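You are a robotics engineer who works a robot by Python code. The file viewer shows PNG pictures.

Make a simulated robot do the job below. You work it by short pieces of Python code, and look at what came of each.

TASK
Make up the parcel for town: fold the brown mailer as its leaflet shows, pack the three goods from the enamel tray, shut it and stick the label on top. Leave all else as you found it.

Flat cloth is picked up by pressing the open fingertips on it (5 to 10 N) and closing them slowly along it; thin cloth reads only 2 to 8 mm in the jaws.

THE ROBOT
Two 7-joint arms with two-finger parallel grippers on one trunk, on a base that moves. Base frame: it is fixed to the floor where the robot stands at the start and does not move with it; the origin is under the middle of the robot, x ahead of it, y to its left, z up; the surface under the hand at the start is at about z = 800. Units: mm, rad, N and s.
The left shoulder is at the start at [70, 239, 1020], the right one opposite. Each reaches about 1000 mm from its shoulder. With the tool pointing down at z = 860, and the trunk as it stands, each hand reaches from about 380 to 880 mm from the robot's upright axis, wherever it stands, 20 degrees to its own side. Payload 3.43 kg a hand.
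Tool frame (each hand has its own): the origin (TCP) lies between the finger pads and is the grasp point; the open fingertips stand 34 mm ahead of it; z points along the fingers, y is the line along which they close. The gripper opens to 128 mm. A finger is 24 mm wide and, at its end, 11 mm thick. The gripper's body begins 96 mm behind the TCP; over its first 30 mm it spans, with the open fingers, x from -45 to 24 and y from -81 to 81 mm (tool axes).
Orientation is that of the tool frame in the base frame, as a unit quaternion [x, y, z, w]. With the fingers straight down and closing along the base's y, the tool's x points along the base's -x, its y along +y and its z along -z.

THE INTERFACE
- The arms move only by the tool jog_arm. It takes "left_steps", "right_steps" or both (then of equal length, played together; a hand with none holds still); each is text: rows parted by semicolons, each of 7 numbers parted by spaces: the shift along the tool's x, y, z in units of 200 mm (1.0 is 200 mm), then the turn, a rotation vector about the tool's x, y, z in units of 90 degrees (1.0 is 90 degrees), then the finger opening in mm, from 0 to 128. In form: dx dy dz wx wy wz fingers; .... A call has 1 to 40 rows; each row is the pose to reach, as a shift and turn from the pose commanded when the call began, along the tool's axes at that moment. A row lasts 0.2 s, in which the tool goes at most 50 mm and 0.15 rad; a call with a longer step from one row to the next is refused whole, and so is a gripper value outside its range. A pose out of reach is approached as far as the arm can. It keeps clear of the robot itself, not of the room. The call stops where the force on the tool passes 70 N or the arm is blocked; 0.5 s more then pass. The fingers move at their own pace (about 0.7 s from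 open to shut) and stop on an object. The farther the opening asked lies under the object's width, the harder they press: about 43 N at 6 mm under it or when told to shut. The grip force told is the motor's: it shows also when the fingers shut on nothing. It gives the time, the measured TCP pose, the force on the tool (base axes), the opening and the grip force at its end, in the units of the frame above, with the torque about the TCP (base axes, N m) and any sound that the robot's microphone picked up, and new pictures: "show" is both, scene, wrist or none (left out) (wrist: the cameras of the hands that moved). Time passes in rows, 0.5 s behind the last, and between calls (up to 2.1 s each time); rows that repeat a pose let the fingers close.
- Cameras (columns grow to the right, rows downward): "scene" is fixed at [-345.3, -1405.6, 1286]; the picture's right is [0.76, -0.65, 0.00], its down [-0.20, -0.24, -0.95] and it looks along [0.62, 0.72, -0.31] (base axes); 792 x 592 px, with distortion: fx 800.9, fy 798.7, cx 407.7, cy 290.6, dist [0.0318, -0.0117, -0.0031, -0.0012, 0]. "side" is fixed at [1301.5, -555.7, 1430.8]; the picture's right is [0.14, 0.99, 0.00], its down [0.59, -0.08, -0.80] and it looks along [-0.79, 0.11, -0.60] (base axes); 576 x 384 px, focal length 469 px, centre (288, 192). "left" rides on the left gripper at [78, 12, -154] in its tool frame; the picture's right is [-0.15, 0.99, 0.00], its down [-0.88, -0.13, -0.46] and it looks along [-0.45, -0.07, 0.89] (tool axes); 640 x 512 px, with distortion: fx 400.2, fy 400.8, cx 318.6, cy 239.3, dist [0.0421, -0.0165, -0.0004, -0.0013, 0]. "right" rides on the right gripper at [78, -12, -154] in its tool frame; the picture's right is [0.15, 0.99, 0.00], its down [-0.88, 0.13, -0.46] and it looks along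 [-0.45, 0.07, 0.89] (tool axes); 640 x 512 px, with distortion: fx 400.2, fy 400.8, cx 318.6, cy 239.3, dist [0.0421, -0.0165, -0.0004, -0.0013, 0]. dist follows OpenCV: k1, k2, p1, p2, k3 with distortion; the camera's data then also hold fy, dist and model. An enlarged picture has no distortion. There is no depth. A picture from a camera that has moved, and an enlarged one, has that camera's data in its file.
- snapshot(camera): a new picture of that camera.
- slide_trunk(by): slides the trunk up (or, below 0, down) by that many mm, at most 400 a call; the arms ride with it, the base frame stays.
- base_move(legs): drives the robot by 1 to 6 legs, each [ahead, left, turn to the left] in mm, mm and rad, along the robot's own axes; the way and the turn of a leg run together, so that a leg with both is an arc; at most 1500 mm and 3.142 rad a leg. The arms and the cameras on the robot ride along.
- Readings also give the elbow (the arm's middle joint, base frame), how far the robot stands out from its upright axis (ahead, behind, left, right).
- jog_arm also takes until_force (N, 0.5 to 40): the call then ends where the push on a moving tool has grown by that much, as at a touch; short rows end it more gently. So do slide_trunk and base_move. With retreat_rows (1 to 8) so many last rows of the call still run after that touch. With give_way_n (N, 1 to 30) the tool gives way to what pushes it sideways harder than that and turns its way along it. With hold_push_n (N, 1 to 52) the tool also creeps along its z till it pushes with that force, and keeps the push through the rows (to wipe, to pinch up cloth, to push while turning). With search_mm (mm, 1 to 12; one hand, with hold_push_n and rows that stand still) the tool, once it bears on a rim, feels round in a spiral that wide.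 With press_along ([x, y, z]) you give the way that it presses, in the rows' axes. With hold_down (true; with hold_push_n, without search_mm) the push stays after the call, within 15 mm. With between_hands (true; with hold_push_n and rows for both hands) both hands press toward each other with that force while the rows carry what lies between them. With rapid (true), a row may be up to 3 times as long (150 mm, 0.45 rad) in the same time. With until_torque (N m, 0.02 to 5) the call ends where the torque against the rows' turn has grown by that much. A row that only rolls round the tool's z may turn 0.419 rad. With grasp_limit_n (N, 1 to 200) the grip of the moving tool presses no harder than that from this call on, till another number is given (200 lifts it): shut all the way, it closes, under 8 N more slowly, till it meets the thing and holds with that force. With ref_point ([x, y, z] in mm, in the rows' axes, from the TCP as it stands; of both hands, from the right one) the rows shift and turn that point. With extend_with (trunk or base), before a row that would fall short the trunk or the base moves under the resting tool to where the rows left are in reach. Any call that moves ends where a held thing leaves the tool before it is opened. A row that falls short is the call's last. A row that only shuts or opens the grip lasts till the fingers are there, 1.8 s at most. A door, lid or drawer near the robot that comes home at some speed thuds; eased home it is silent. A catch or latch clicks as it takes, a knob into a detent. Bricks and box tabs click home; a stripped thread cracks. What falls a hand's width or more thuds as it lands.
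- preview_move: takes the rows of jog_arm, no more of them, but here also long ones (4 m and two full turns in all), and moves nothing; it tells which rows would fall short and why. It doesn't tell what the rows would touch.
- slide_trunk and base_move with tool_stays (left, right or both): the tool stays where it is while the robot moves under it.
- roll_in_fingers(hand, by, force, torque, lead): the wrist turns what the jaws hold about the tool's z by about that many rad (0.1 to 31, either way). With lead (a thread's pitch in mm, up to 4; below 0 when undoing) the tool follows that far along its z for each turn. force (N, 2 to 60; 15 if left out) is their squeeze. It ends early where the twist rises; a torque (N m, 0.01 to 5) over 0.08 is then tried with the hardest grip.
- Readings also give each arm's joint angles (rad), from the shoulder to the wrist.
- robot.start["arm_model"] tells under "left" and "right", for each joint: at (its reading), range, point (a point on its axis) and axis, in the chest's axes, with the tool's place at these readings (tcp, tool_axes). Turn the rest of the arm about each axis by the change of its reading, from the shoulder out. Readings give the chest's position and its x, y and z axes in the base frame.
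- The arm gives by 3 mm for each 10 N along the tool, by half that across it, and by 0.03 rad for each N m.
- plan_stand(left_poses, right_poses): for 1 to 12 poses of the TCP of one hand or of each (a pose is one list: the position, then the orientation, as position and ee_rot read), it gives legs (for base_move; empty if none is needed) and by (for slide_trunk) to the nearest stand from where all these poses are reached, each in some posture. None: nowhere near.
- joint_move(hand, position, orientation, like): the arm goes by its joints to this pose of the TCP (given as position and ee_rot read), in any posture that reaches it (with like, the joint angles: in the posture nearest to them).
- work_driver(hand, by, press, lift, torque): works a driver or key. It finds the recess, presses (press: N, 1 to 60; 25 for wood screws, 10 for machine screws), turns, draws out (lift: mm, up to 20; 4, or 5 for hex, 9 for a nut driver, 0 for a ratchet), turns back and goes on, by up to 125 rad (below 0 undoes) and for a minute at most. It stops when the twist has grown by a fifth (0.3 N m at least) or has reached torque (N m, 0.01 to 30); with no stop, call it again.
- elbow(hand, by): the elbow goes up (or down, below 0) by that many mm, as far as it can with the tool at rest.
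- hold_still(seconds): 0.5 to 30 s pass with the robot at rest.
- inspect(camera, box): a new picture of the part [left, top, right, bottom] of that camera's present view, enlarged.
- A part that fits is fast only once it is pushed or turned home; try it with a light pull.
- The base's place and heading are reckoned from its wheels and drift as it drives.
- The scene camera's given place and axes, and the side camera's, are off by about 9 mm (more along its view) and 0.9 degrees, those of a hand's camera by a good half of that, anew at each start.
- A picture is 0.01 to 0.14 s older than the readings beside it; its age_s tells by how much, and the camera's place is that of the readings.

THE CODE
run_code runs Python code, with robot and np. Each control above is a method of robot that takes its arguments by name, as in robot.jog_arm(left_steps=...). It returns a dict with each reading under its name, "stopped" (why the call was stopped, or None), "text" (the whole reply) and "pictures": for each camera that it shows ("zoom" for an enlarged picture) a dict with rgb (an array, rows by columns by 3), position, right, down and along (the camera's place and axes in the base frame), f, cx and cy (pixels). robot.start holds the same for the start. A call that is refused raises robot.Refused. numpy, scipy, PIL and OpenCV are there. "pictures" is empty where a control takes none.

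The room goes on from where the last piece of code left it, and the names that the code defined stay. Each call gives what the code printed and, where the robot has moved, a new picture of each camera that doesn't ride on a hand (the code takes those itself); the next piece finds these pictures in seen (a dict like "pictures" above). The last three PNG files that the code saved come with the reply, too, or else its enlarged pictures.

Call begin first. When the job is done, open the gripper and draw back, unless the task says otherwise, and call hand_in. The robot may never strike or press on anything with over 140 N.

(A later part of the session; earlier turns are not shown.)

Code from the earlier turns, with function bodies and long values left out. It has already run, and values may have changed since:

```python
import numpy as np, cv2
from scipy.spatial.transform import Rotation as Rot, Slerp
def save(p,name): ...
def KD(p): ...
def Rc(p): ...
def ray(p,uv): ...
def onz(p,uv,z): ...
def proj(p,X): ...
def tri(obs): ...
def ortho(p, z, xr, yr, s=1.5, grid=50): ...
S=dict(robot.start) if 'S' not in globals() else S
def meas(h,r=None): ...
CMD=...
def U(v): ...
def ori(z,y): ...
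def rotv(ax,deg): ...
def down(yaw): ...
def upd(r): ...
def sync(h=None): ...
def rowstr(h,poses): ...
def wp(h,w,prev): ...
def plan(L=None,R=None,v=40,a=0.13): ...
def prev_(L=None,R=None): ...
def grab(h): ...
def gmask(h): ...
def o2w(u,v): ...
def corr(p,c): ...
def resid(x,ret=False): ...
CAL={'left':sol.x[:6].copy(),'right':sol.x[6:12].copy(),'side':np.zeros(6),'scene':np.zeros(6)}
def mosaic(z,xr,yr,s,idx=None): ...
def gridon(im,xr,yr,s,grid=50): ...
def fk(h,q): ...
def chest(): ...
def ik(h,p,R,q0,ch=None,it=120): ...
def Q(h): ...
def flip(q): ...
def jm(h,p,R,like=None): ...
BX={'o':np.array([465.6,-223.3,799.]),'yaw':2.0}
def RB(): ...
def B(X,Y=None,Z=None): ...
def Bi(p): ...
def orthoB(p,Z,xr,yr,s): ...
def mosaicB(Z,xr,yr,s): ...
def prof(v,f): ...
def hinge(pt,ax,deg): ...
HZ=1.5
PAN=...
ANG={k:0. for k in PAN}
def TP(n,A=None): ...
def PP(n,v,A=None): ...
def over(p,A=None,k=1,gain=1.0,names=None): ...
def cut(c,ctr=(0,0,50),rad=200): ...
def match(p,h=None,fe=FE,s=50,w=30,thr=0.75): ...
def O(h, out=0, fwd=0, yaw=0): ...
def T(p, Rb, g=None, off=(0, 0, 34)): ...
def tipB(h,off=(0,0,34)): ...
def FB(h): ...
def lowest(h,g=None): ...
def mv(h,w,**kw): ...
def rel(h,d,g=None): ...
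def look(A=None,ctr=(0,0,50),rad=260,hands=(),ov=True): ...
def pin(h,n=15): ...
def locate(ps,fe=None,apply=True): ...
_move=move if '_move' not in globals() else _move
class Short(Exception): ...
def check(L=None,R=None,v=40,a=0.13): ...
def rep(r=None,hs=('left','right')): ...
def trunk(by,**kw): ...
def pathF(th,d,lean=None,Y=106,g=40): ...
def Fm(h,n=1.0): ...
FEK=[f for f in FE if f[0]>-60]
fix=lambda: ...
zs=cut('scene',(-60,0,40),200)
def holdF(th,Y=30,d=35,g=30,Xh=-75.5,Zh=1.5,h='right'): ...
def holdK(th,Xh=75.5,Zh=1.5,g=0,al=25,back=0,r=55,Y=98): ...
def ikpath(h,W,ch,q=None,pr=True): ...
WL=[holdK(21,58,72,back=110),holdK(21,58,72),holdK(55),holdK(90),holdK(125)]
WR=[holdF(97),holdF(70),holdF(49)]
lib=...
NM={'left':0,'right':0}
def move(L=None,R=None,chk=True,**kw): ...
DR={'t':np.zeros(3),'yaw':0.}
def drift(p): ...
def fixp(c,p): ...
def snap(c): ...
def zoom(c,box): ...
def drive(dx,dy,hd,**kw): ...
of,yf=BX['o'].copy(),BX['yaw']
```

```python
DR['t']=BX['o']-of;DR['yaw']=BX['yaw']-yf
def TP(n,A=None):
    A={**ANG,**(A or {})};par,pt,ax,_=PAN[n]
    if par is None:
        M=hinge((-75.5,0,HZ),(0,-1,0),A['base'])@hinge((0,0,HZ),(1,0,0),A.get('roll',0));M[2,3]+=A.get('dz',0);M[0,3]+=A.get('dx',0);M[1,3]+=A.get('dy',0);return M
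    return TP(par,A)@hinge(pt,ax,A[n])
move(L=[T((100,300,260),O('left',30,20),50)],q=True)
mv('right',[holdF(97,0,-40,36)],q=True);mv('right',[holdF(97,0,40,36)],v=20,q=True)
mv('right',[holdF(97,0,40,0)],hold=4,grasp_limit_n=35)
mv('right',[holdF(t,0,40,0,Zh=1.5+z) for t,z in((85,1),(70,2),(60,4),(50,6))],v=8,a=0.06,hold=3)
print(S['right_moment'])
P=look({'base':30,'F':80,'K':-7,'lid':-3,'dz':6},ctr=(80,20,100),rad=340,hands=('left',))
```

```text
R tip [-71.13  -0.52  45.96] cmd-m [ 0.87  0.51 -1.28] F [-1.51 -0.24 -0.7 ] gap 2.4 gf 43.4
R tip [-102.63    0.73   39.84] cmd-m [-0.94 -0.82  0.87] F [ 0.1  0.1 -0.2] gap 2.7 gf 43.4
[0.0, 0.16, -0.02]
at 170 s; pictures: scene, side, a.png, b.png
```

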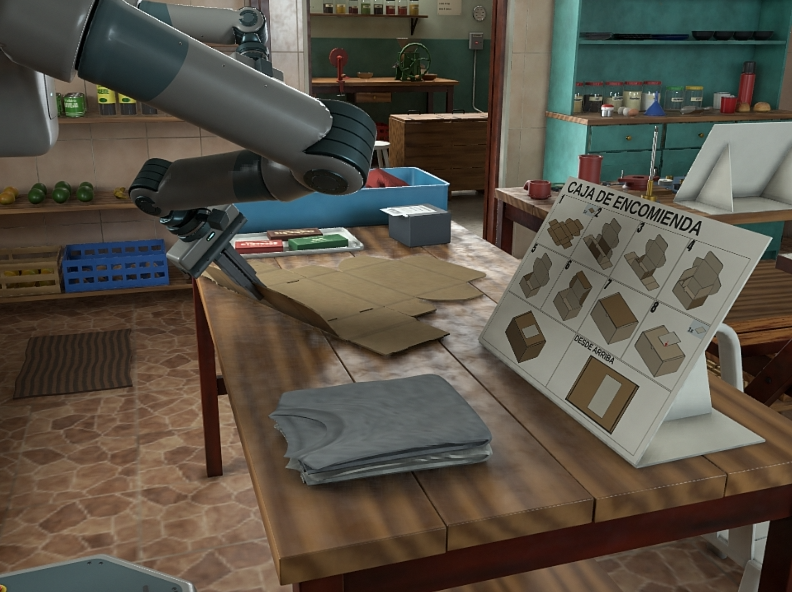

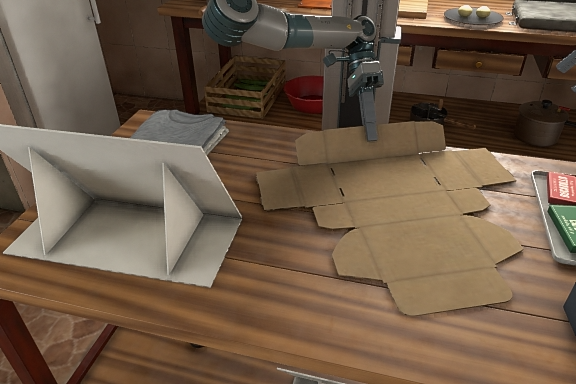

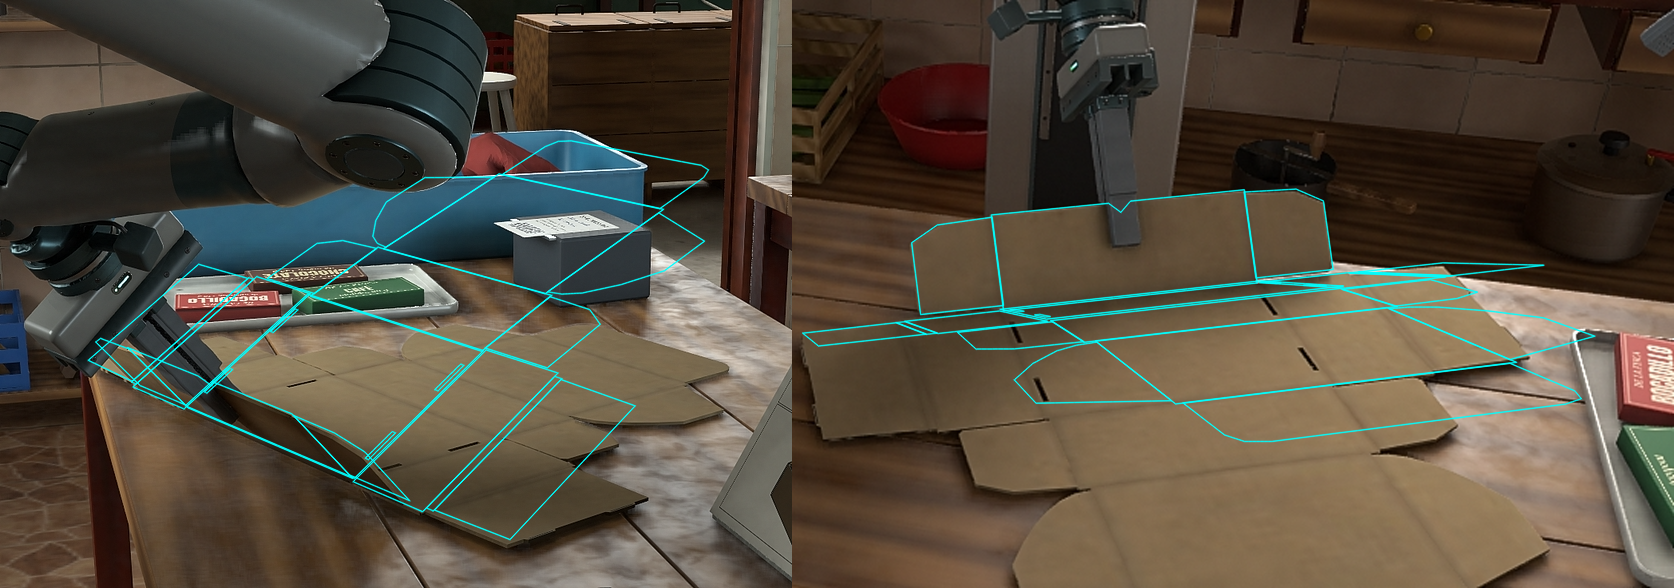

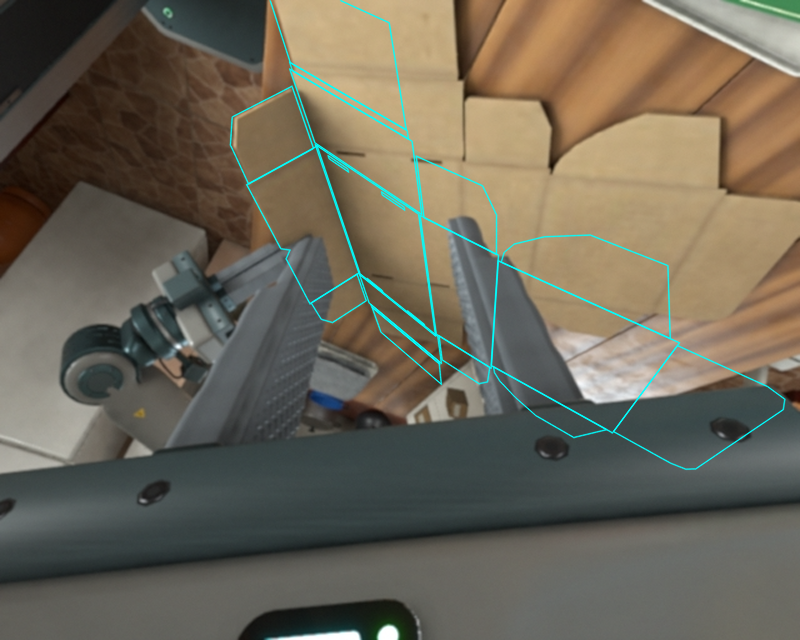

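```python
mv('right',[holdF(t,0,40,0,Xh=x,Zh=z) for t,x,z in((65,-75,20),(80,-72,50),(90,-66,90),(95,-60,120))],v=10,a=0.06,hold=3)
print(S['right_moment'])
P=look({'base':-22,'F':117,'K':6,'lid':5,'tuck':4,'dz':118.5,'dx':15.5},ctr=(80,20,80),rad=340,hands=('left',))
```

```text
R tip [-56.01   1.17 164.22] cmd-m [-0.03 -1.07 -0.89] F [-0.4   0.12 -0.1 ] gap 2.7 gf 43.4
[-0.03, 0.0, -0.03]
at 175 s; pictures: scene, side, a.png, b.png
```

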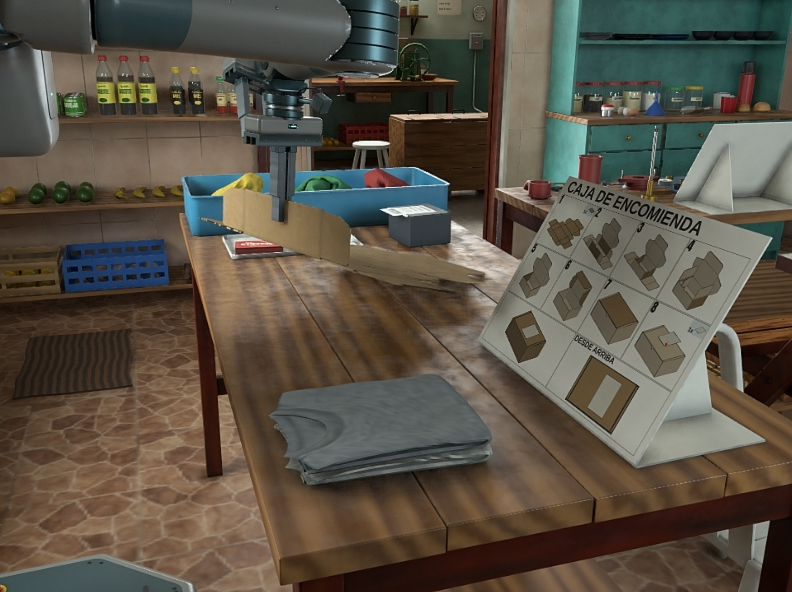

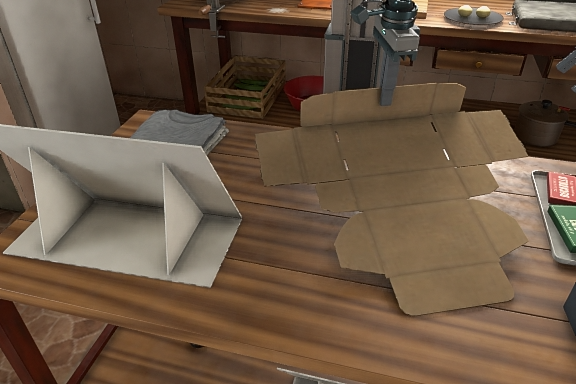

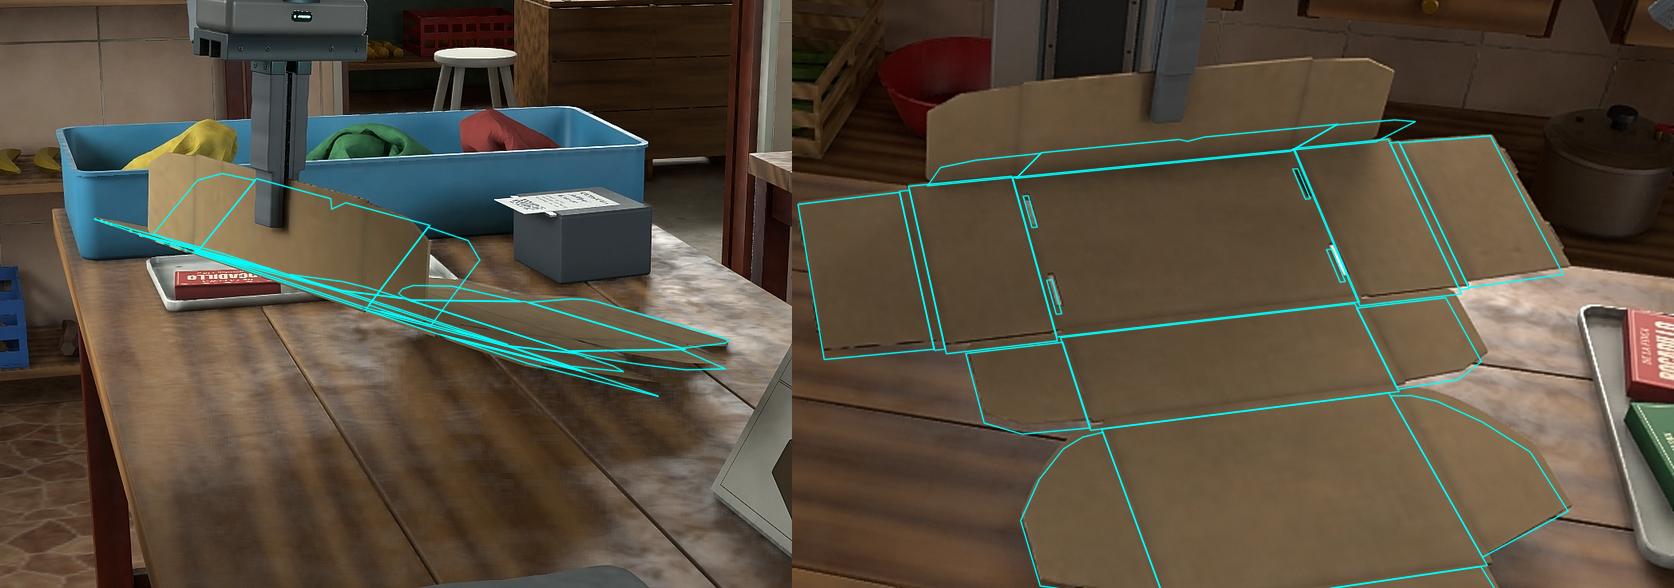

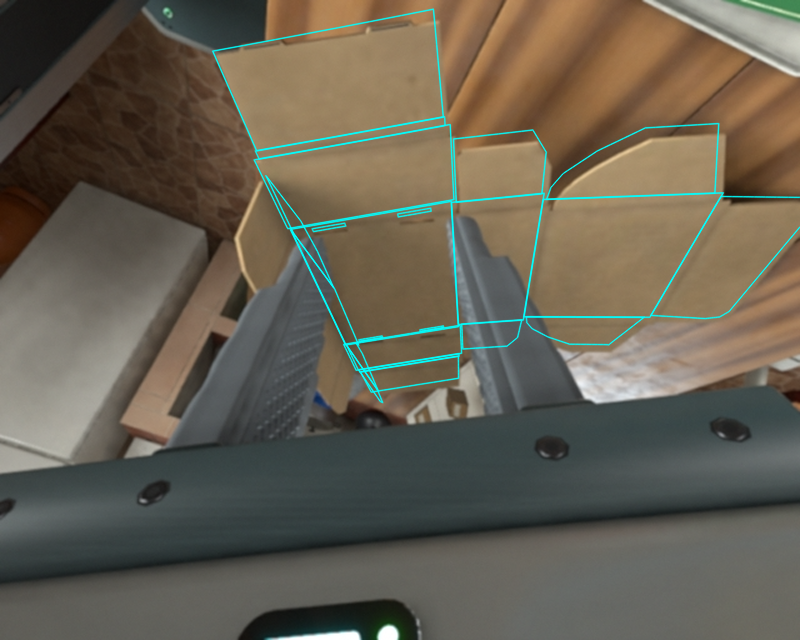

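```python
mv('right',[holdF(98,0,40,0,Xh=-45,Zh=175)],v=10,a=0.06,q=True)
def padK(p,th,g,al=27):
    # lower pad's tip at p
    return T(p,O('left',90-al,90-th),g,(0,g/2,34))
W=[padK((150,215,170),35,128),padK((140,212,56),10,128)]
check(L=W+[padK((138,100,56),10,128)])
mv('left',W[:1],q=True);mv('left',W[1:],v=20,q=True);print(Q('left'),S['left_elbow'])
A={'base':-27,'F':71,'K':2,'lid':4,'tuck':3,'dz':173.5,'dx':30.5}
P=look(A,ctr=(100,120,80),rad=300,hands=('left',))
```

```text
[ 0.74  0.85 -1.05  0.75  2.69 -1.76 -0.66] [367.1, 258.8, 1104.6]
at 181 s; pictures: scene, side, a.png, b.png
```

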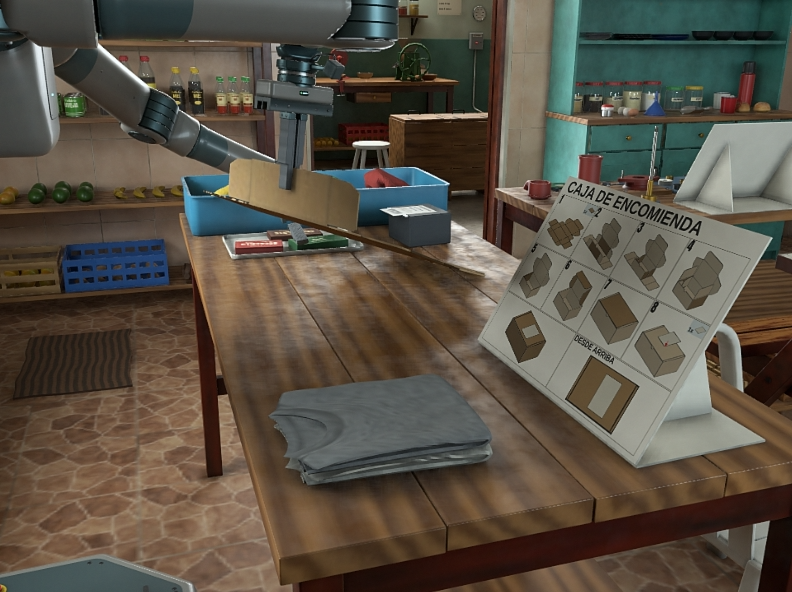

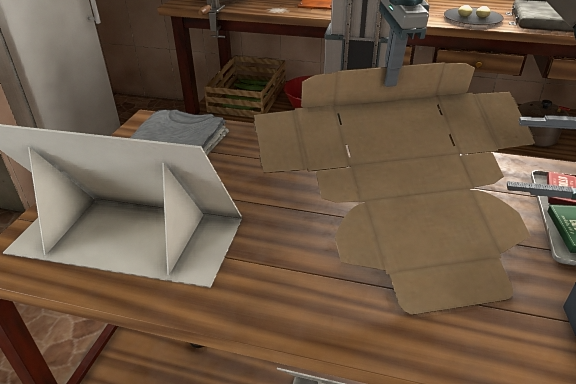

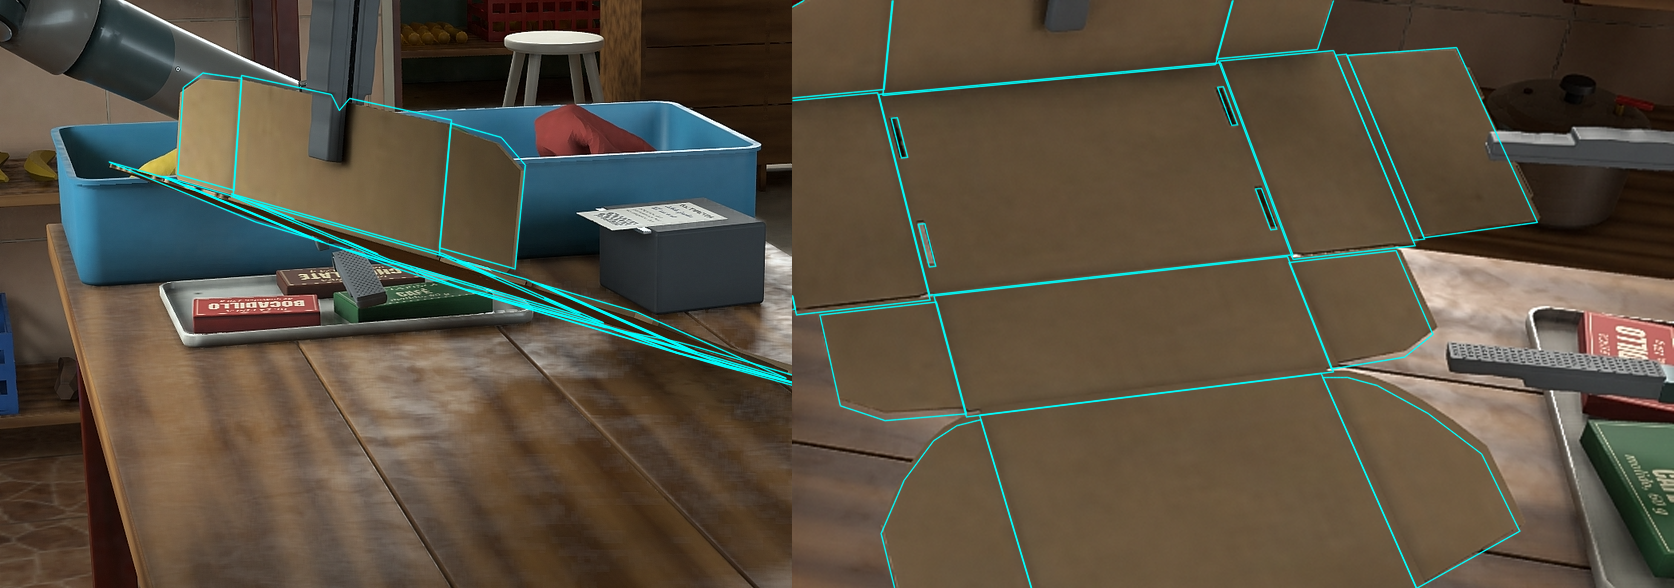

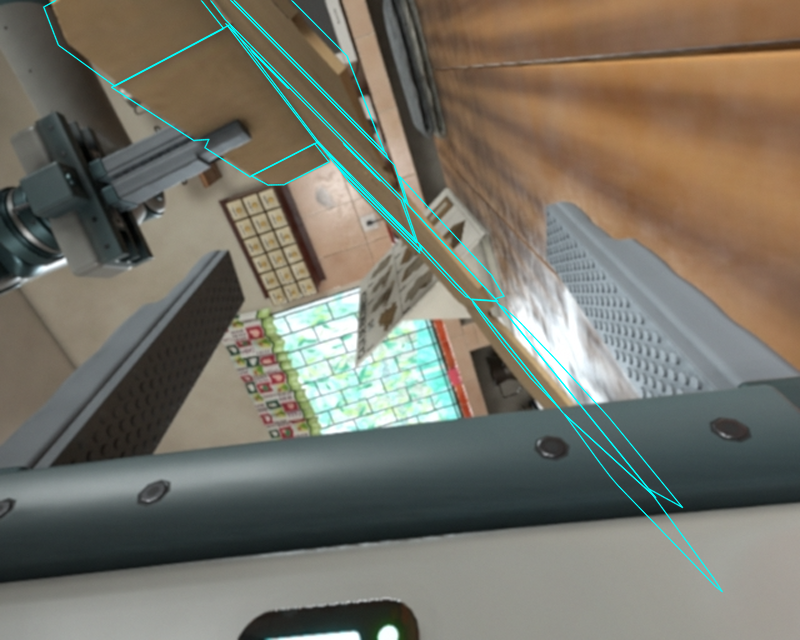

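```python
mv('left',[padK((138,160,52),10,128),padK((136,100,46),10,128)],v=12,until_force=5,q=True);print(tipB('left',(0,64,34)),FB('left'))
WL=[];WR=[]
for s in np.linspace(0.125,1,8):
    ph=-27+57*s;Xk=90-35*s;Zk=106-28*s
    WR.append(holdF(min(98,83-ph),0,40,0,Xh=Xk-151*np.cos(np.radians(ph)),Zh=Zk-151*np.sin(np.radians(ph))+2))
    WL.append(padK((136-30*s,100,46+50*min(1,s*1.3)),10+12*s,128))
move(L=WL,R=WR,v=12,a=0.07,hold=2)
A={'base':30,'F':83,'K':-8,'lid':-6,'tuck':0,'dz':3,'dx':0}
P=look(A,ctr=(100,60,100),rad=340,hands=('left',))
```

```text
[136.36 101.    47.11] [-0.  -0.1 -1.8]
L tip [ 83.75  99.03 155.29] cmd-m [-1.6   0.83  0.02] F [-0.61 -0.18 -0.3 ] gap 127.7 gf 0.4
R tip [-101.06    0.41   39.3 ] cmd-m [-0.94 -0.4  -0.11] F [0.  0.  0.3] gap 2.7 gf 42.7
at 191 s; pictures: scene, side, a.png, b.png
```

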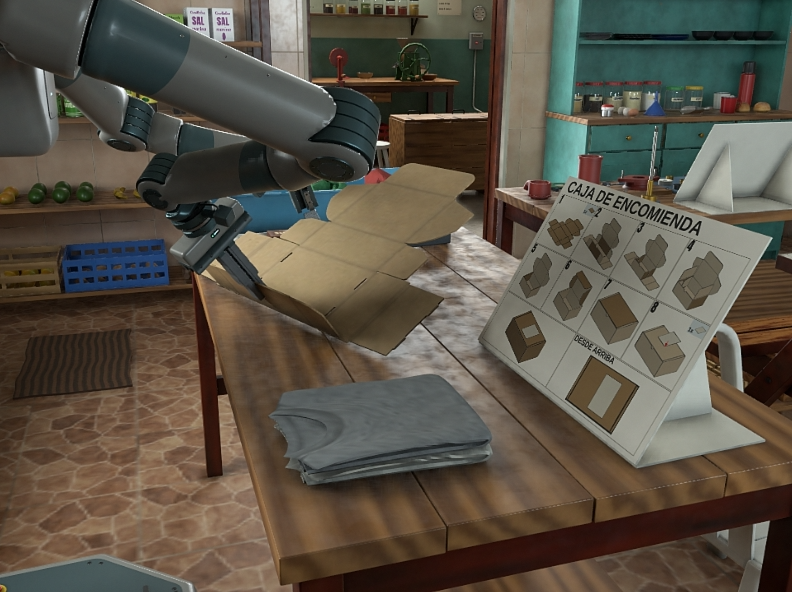

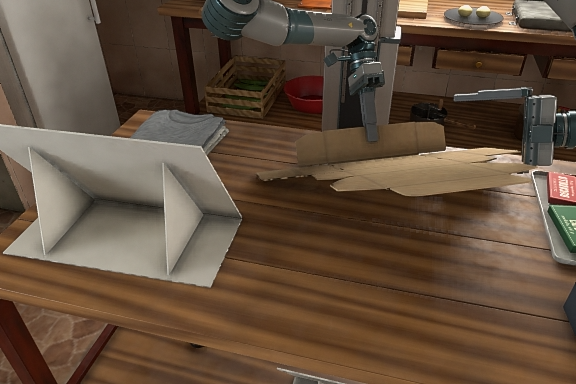

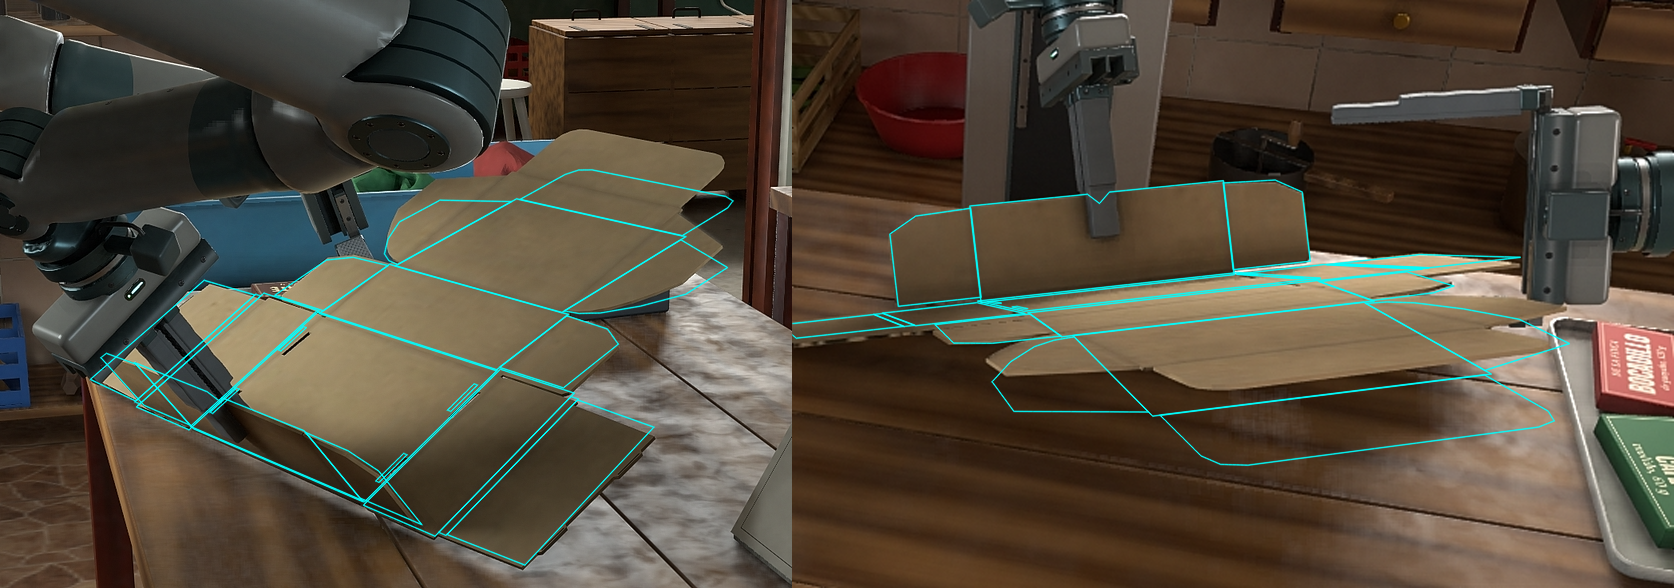

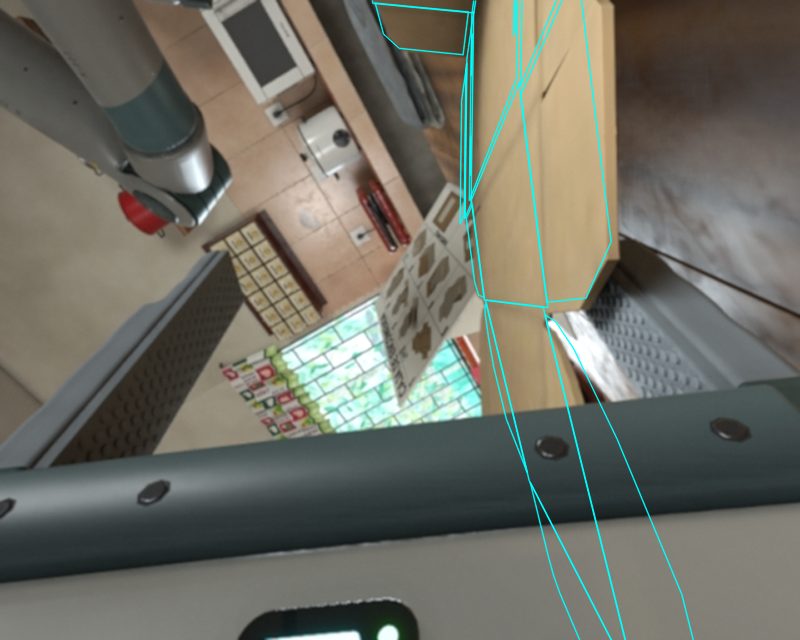

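```python
mv('left',[padK((106,100,96),22,g) for g in(110,90,70,50,30,12)],v=4,q=True)
mv('left',[T((105.5,100,97.5),O('left',63,68),0)],hold=4)
mv('right',[(None,None,30)],hold=3,q=True)
p,R=CMD['right']
mv('right',[(p-70*R[:,2],R,30),T((-150,-120,190),O('right',15,-15),30),T((-150,-300,230),O('right',15,0),30)],q=True)
print(S['right_elbow'],S['left_moment'])
A={'base':25,'F':85,'K':-3,'lid':0,'tuck':0,'dz':3,'dx':0}
P=look(A,ctr=(60,30,100),rad=340)
```

```text
L tip [105.62 100.05  98.33] cmd-m [-0.24 -0.01 -0.82] F [1.02 0.56 0.4 ] gap 2.3 gf 42.9
[41.3, -802.6, 1379.4] [0.13, -0.06, -0.02]
at 200 s; pictures: scene, side, a.png
```

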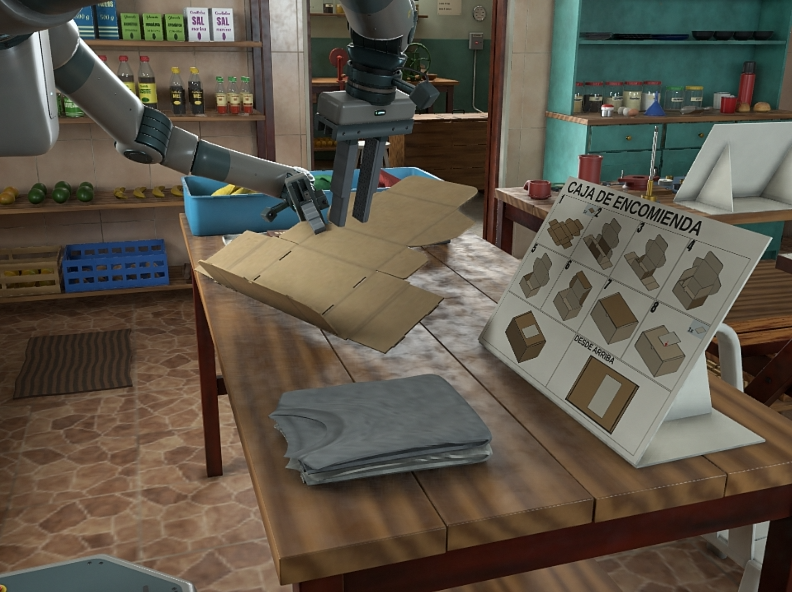

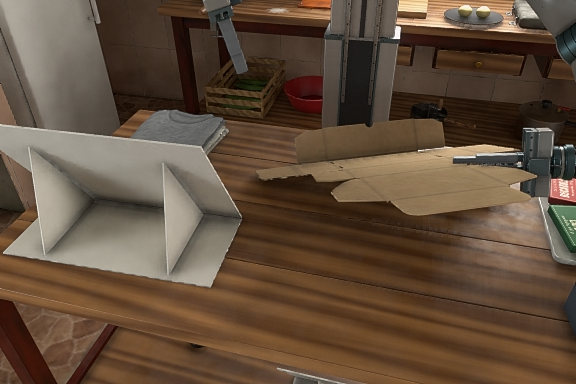

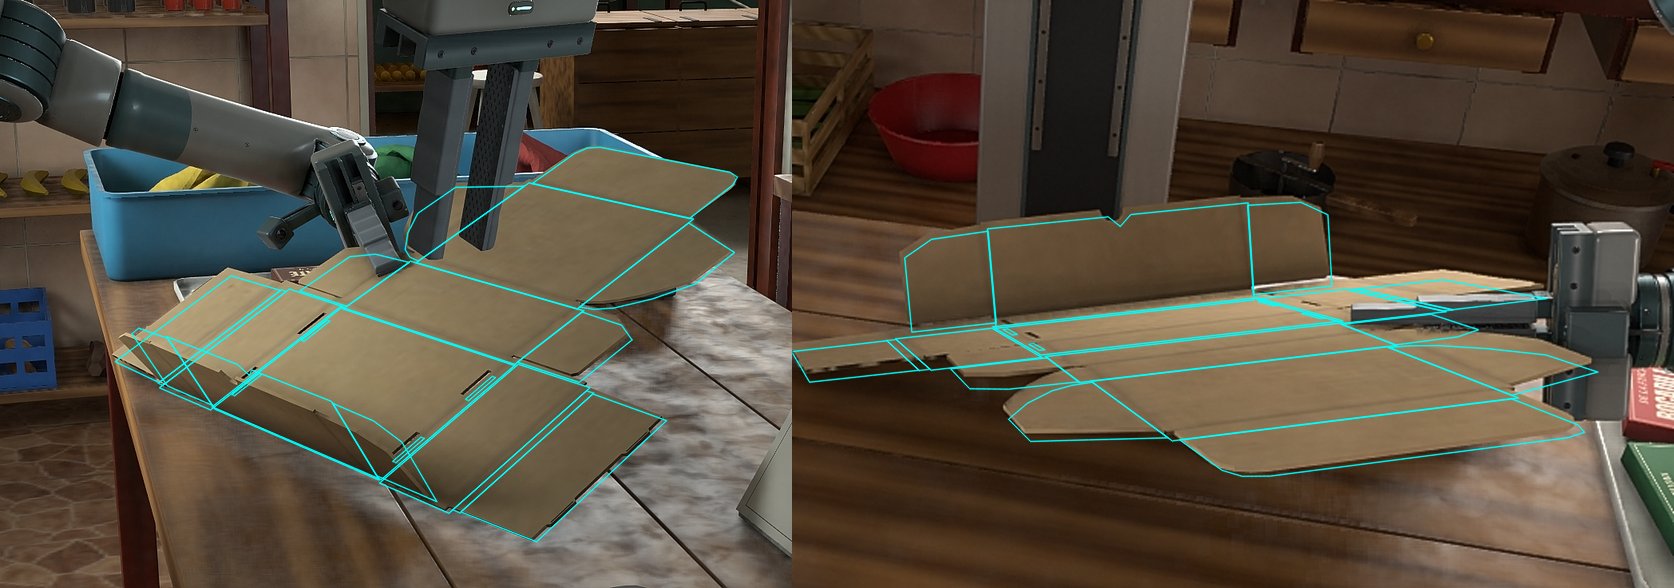

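```python
hk=lambda th,Xh=75.5,Zh=2.5,g=0,back=0: holdK(th,Xh,Zh,g,27,back,54.5,100)
mv('left',[hk(30,60,62),hk(42,66,38),hk(52,72,18),hk(62,75.5,5)],v=10,a=0.07,q=True);print(Fm('left'),S['left_moment'])
mv('left',[hk(t) for t in(70,80,90)],v=10,a=0.07,q=True);print(Fm('left'),S['left_moment'])
ANG['F']=80
P=look({'K':90},ctr=(20,30,120),rad=340)
```

```text
[-1.21 -0.15  1.8 ] [-0.05, 0.29, 0.04]
[-0.38  0.42  1.  ] [-0.01, 0.19, 0.09]
at 208 s; pictures: scene, side, a.png
```

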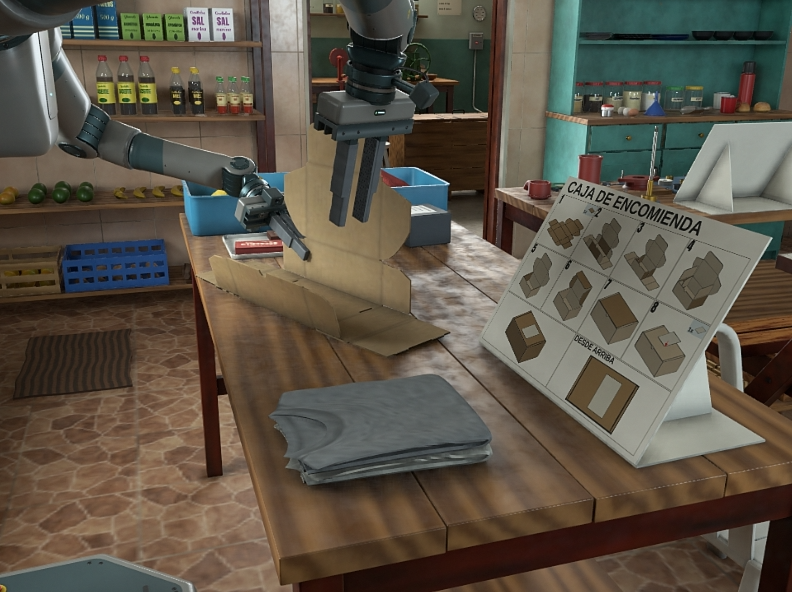

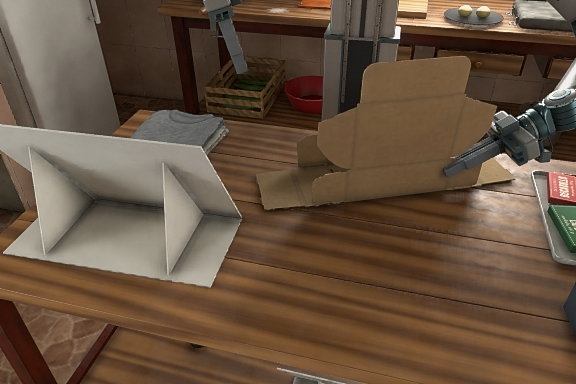

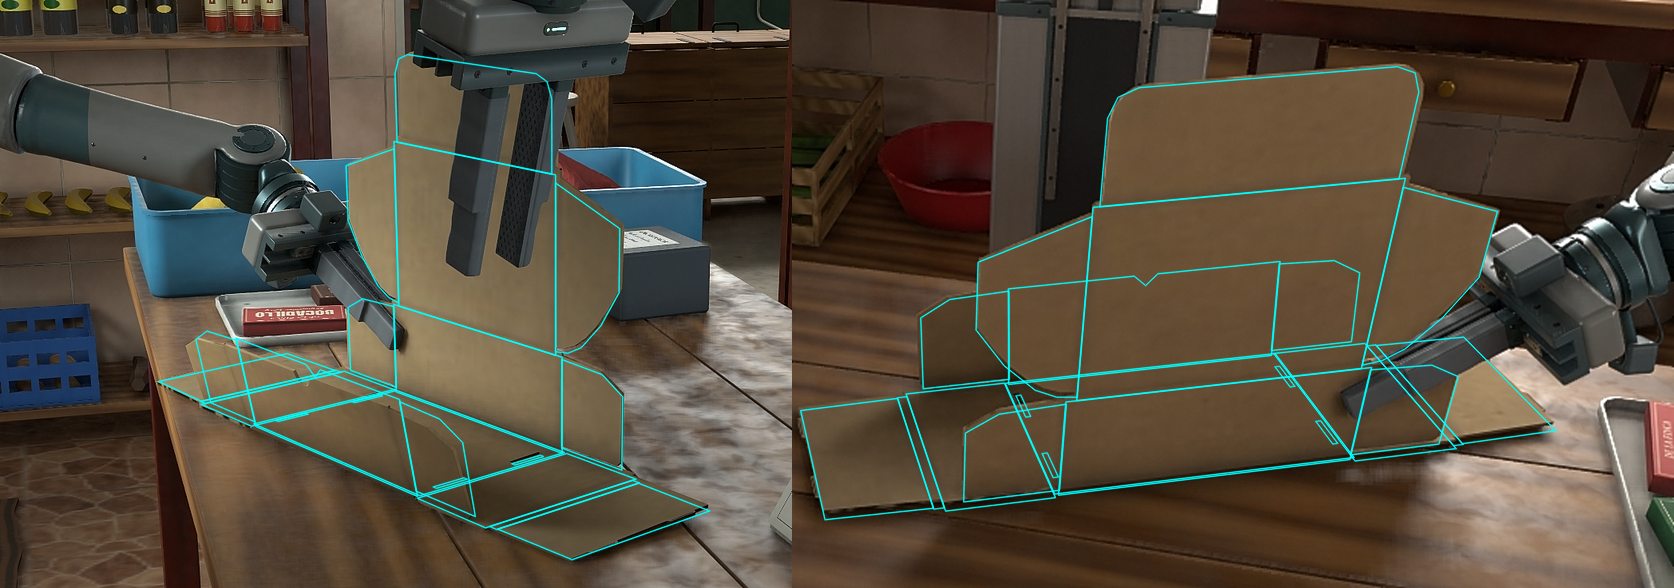

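```python
mv('left',[hk(t) for t in(100,110,121)],v=10,a=0.07,q=True);print(Fm('left',1.5),S['left_moment'])
zs=cut('scene',(20,30,120),340);save(over(zs,{'K':121}),'c.png')
mv('left',[hk(t) for t in(110,100,88)],v=10,a=0.07,q=True);print(Fm('left',1.0),S['left_moment'])
mv('left',[hk(88,g=44)],hold=6,q=True)
P=look({'K':88,'F':73},ctr=(20,30,120),rad=340,hands=('left',))
```

```text
[-0.68  0.53  0.1 ] [0.11, 0.15, 0.07]
[-1.01 -0.16  0.4 ] [0.12, 0.07, 0.0]
at 217 s; pictures: scene, side, c.png, a.png, b.png
```

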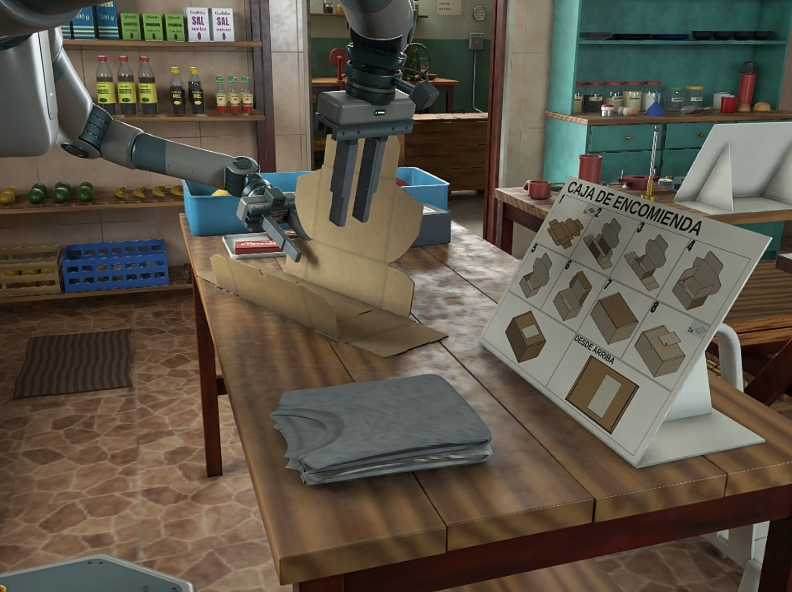

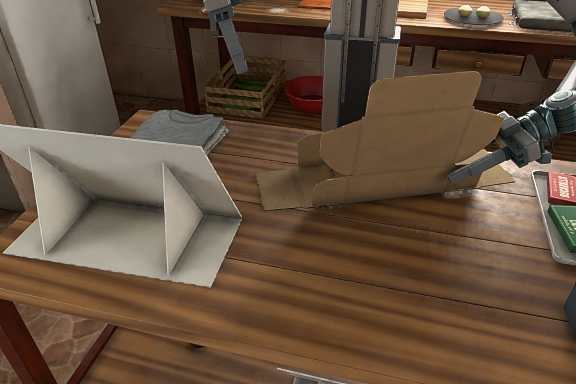

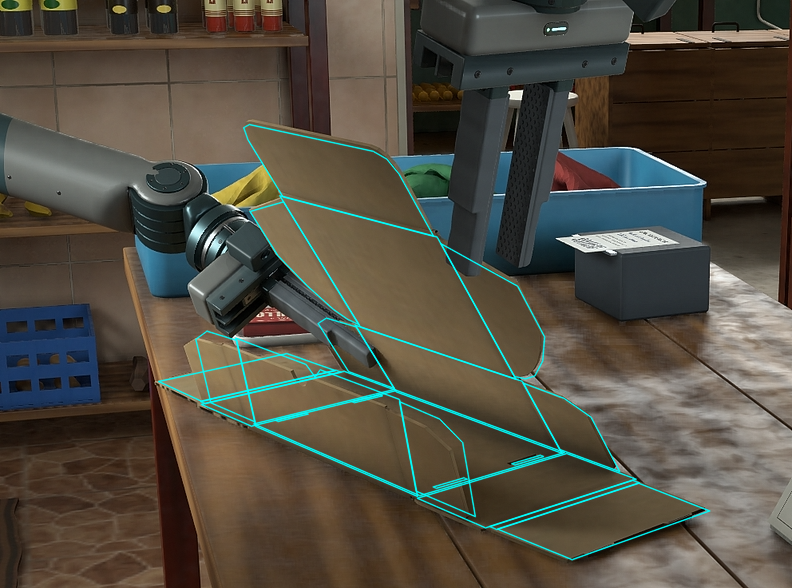

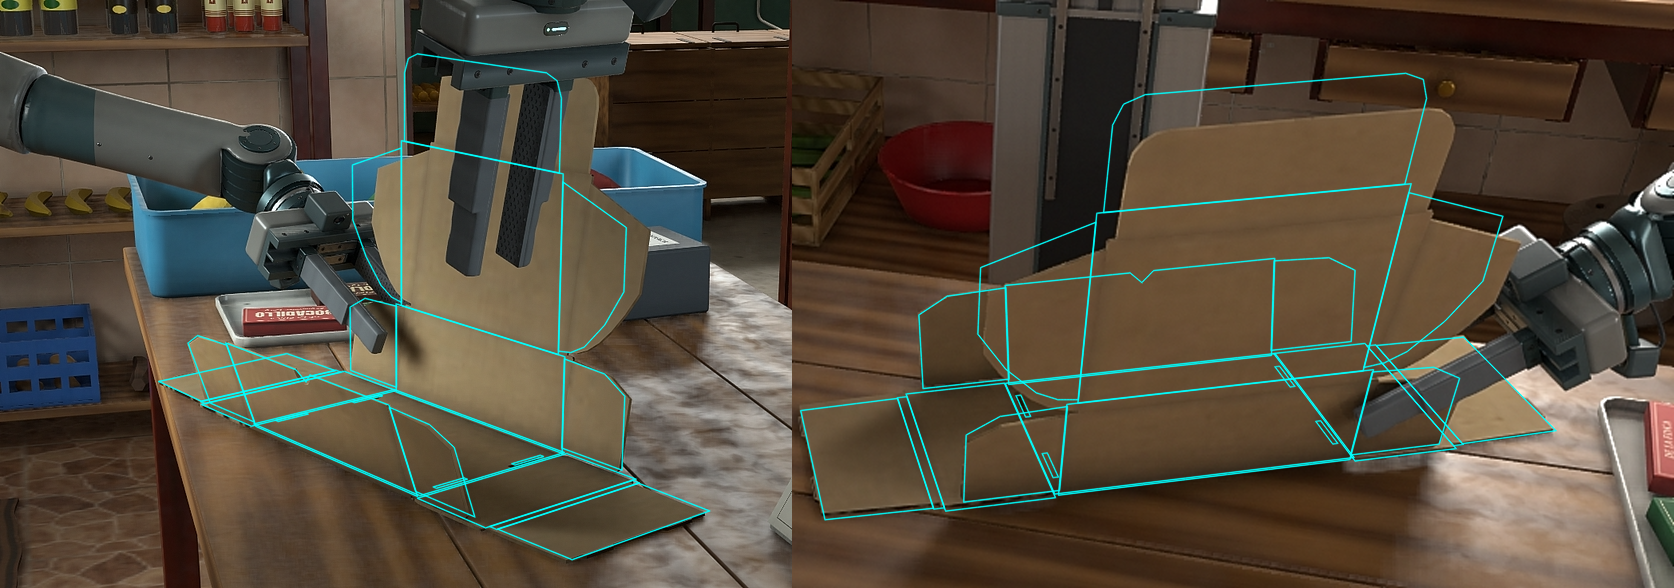

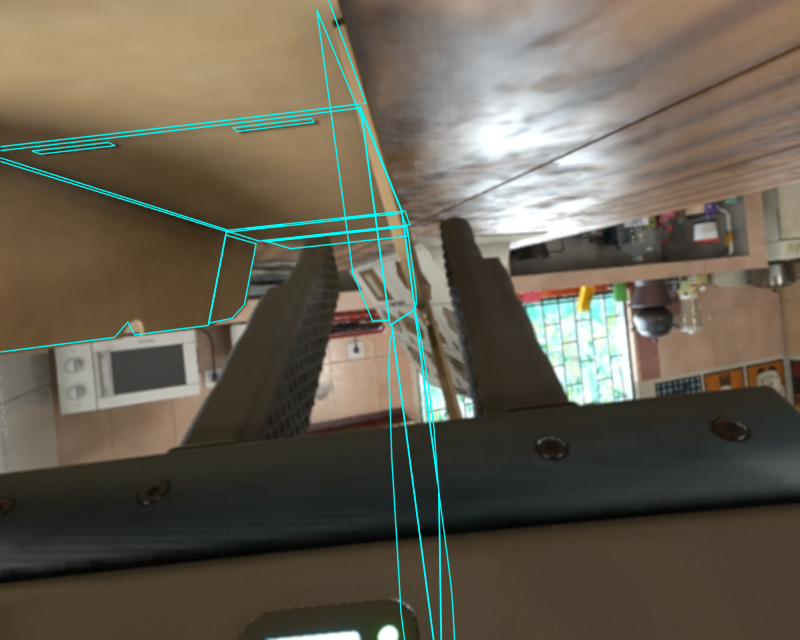

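```python
mv('left',[hk(82,g=44)],q=True);mv('left',[hk(82,g=0)],hold=4,q=True)
mv('left',[hk(t) for t in(95,110,120,127)],v=10,a=0.07,q=True);print(Fm('left',1.5),S['left_moment'])
mv('left',[hk(t) for t in(115,100,88)],v=10,a=0.07,q=True);print(Fm('left',1.0),S['left_moment'])
mv('left',[hk(88,g=44)],hold=6,q=True)
mv('left',[hk(88,g=44,back=110)],v=20,q=True)
mv('left',[T((-10,220,170),O('left',25),128)],q=True)
move(R=[T((-40,-200,170),O('right',20),128)],q=True)
P=look({'K':87,'F':73},ctr=(20,30,120),rad=340,hands=('left','right'))
```

```text
[0.92 0.46 1.5 ] [0.07, 0.12, 0.04]
[0.18 1.99 4.4 ] [-0.72, -0.04, -0.02]
at 233 s; pictures: scene, side, a.png, b.png
```

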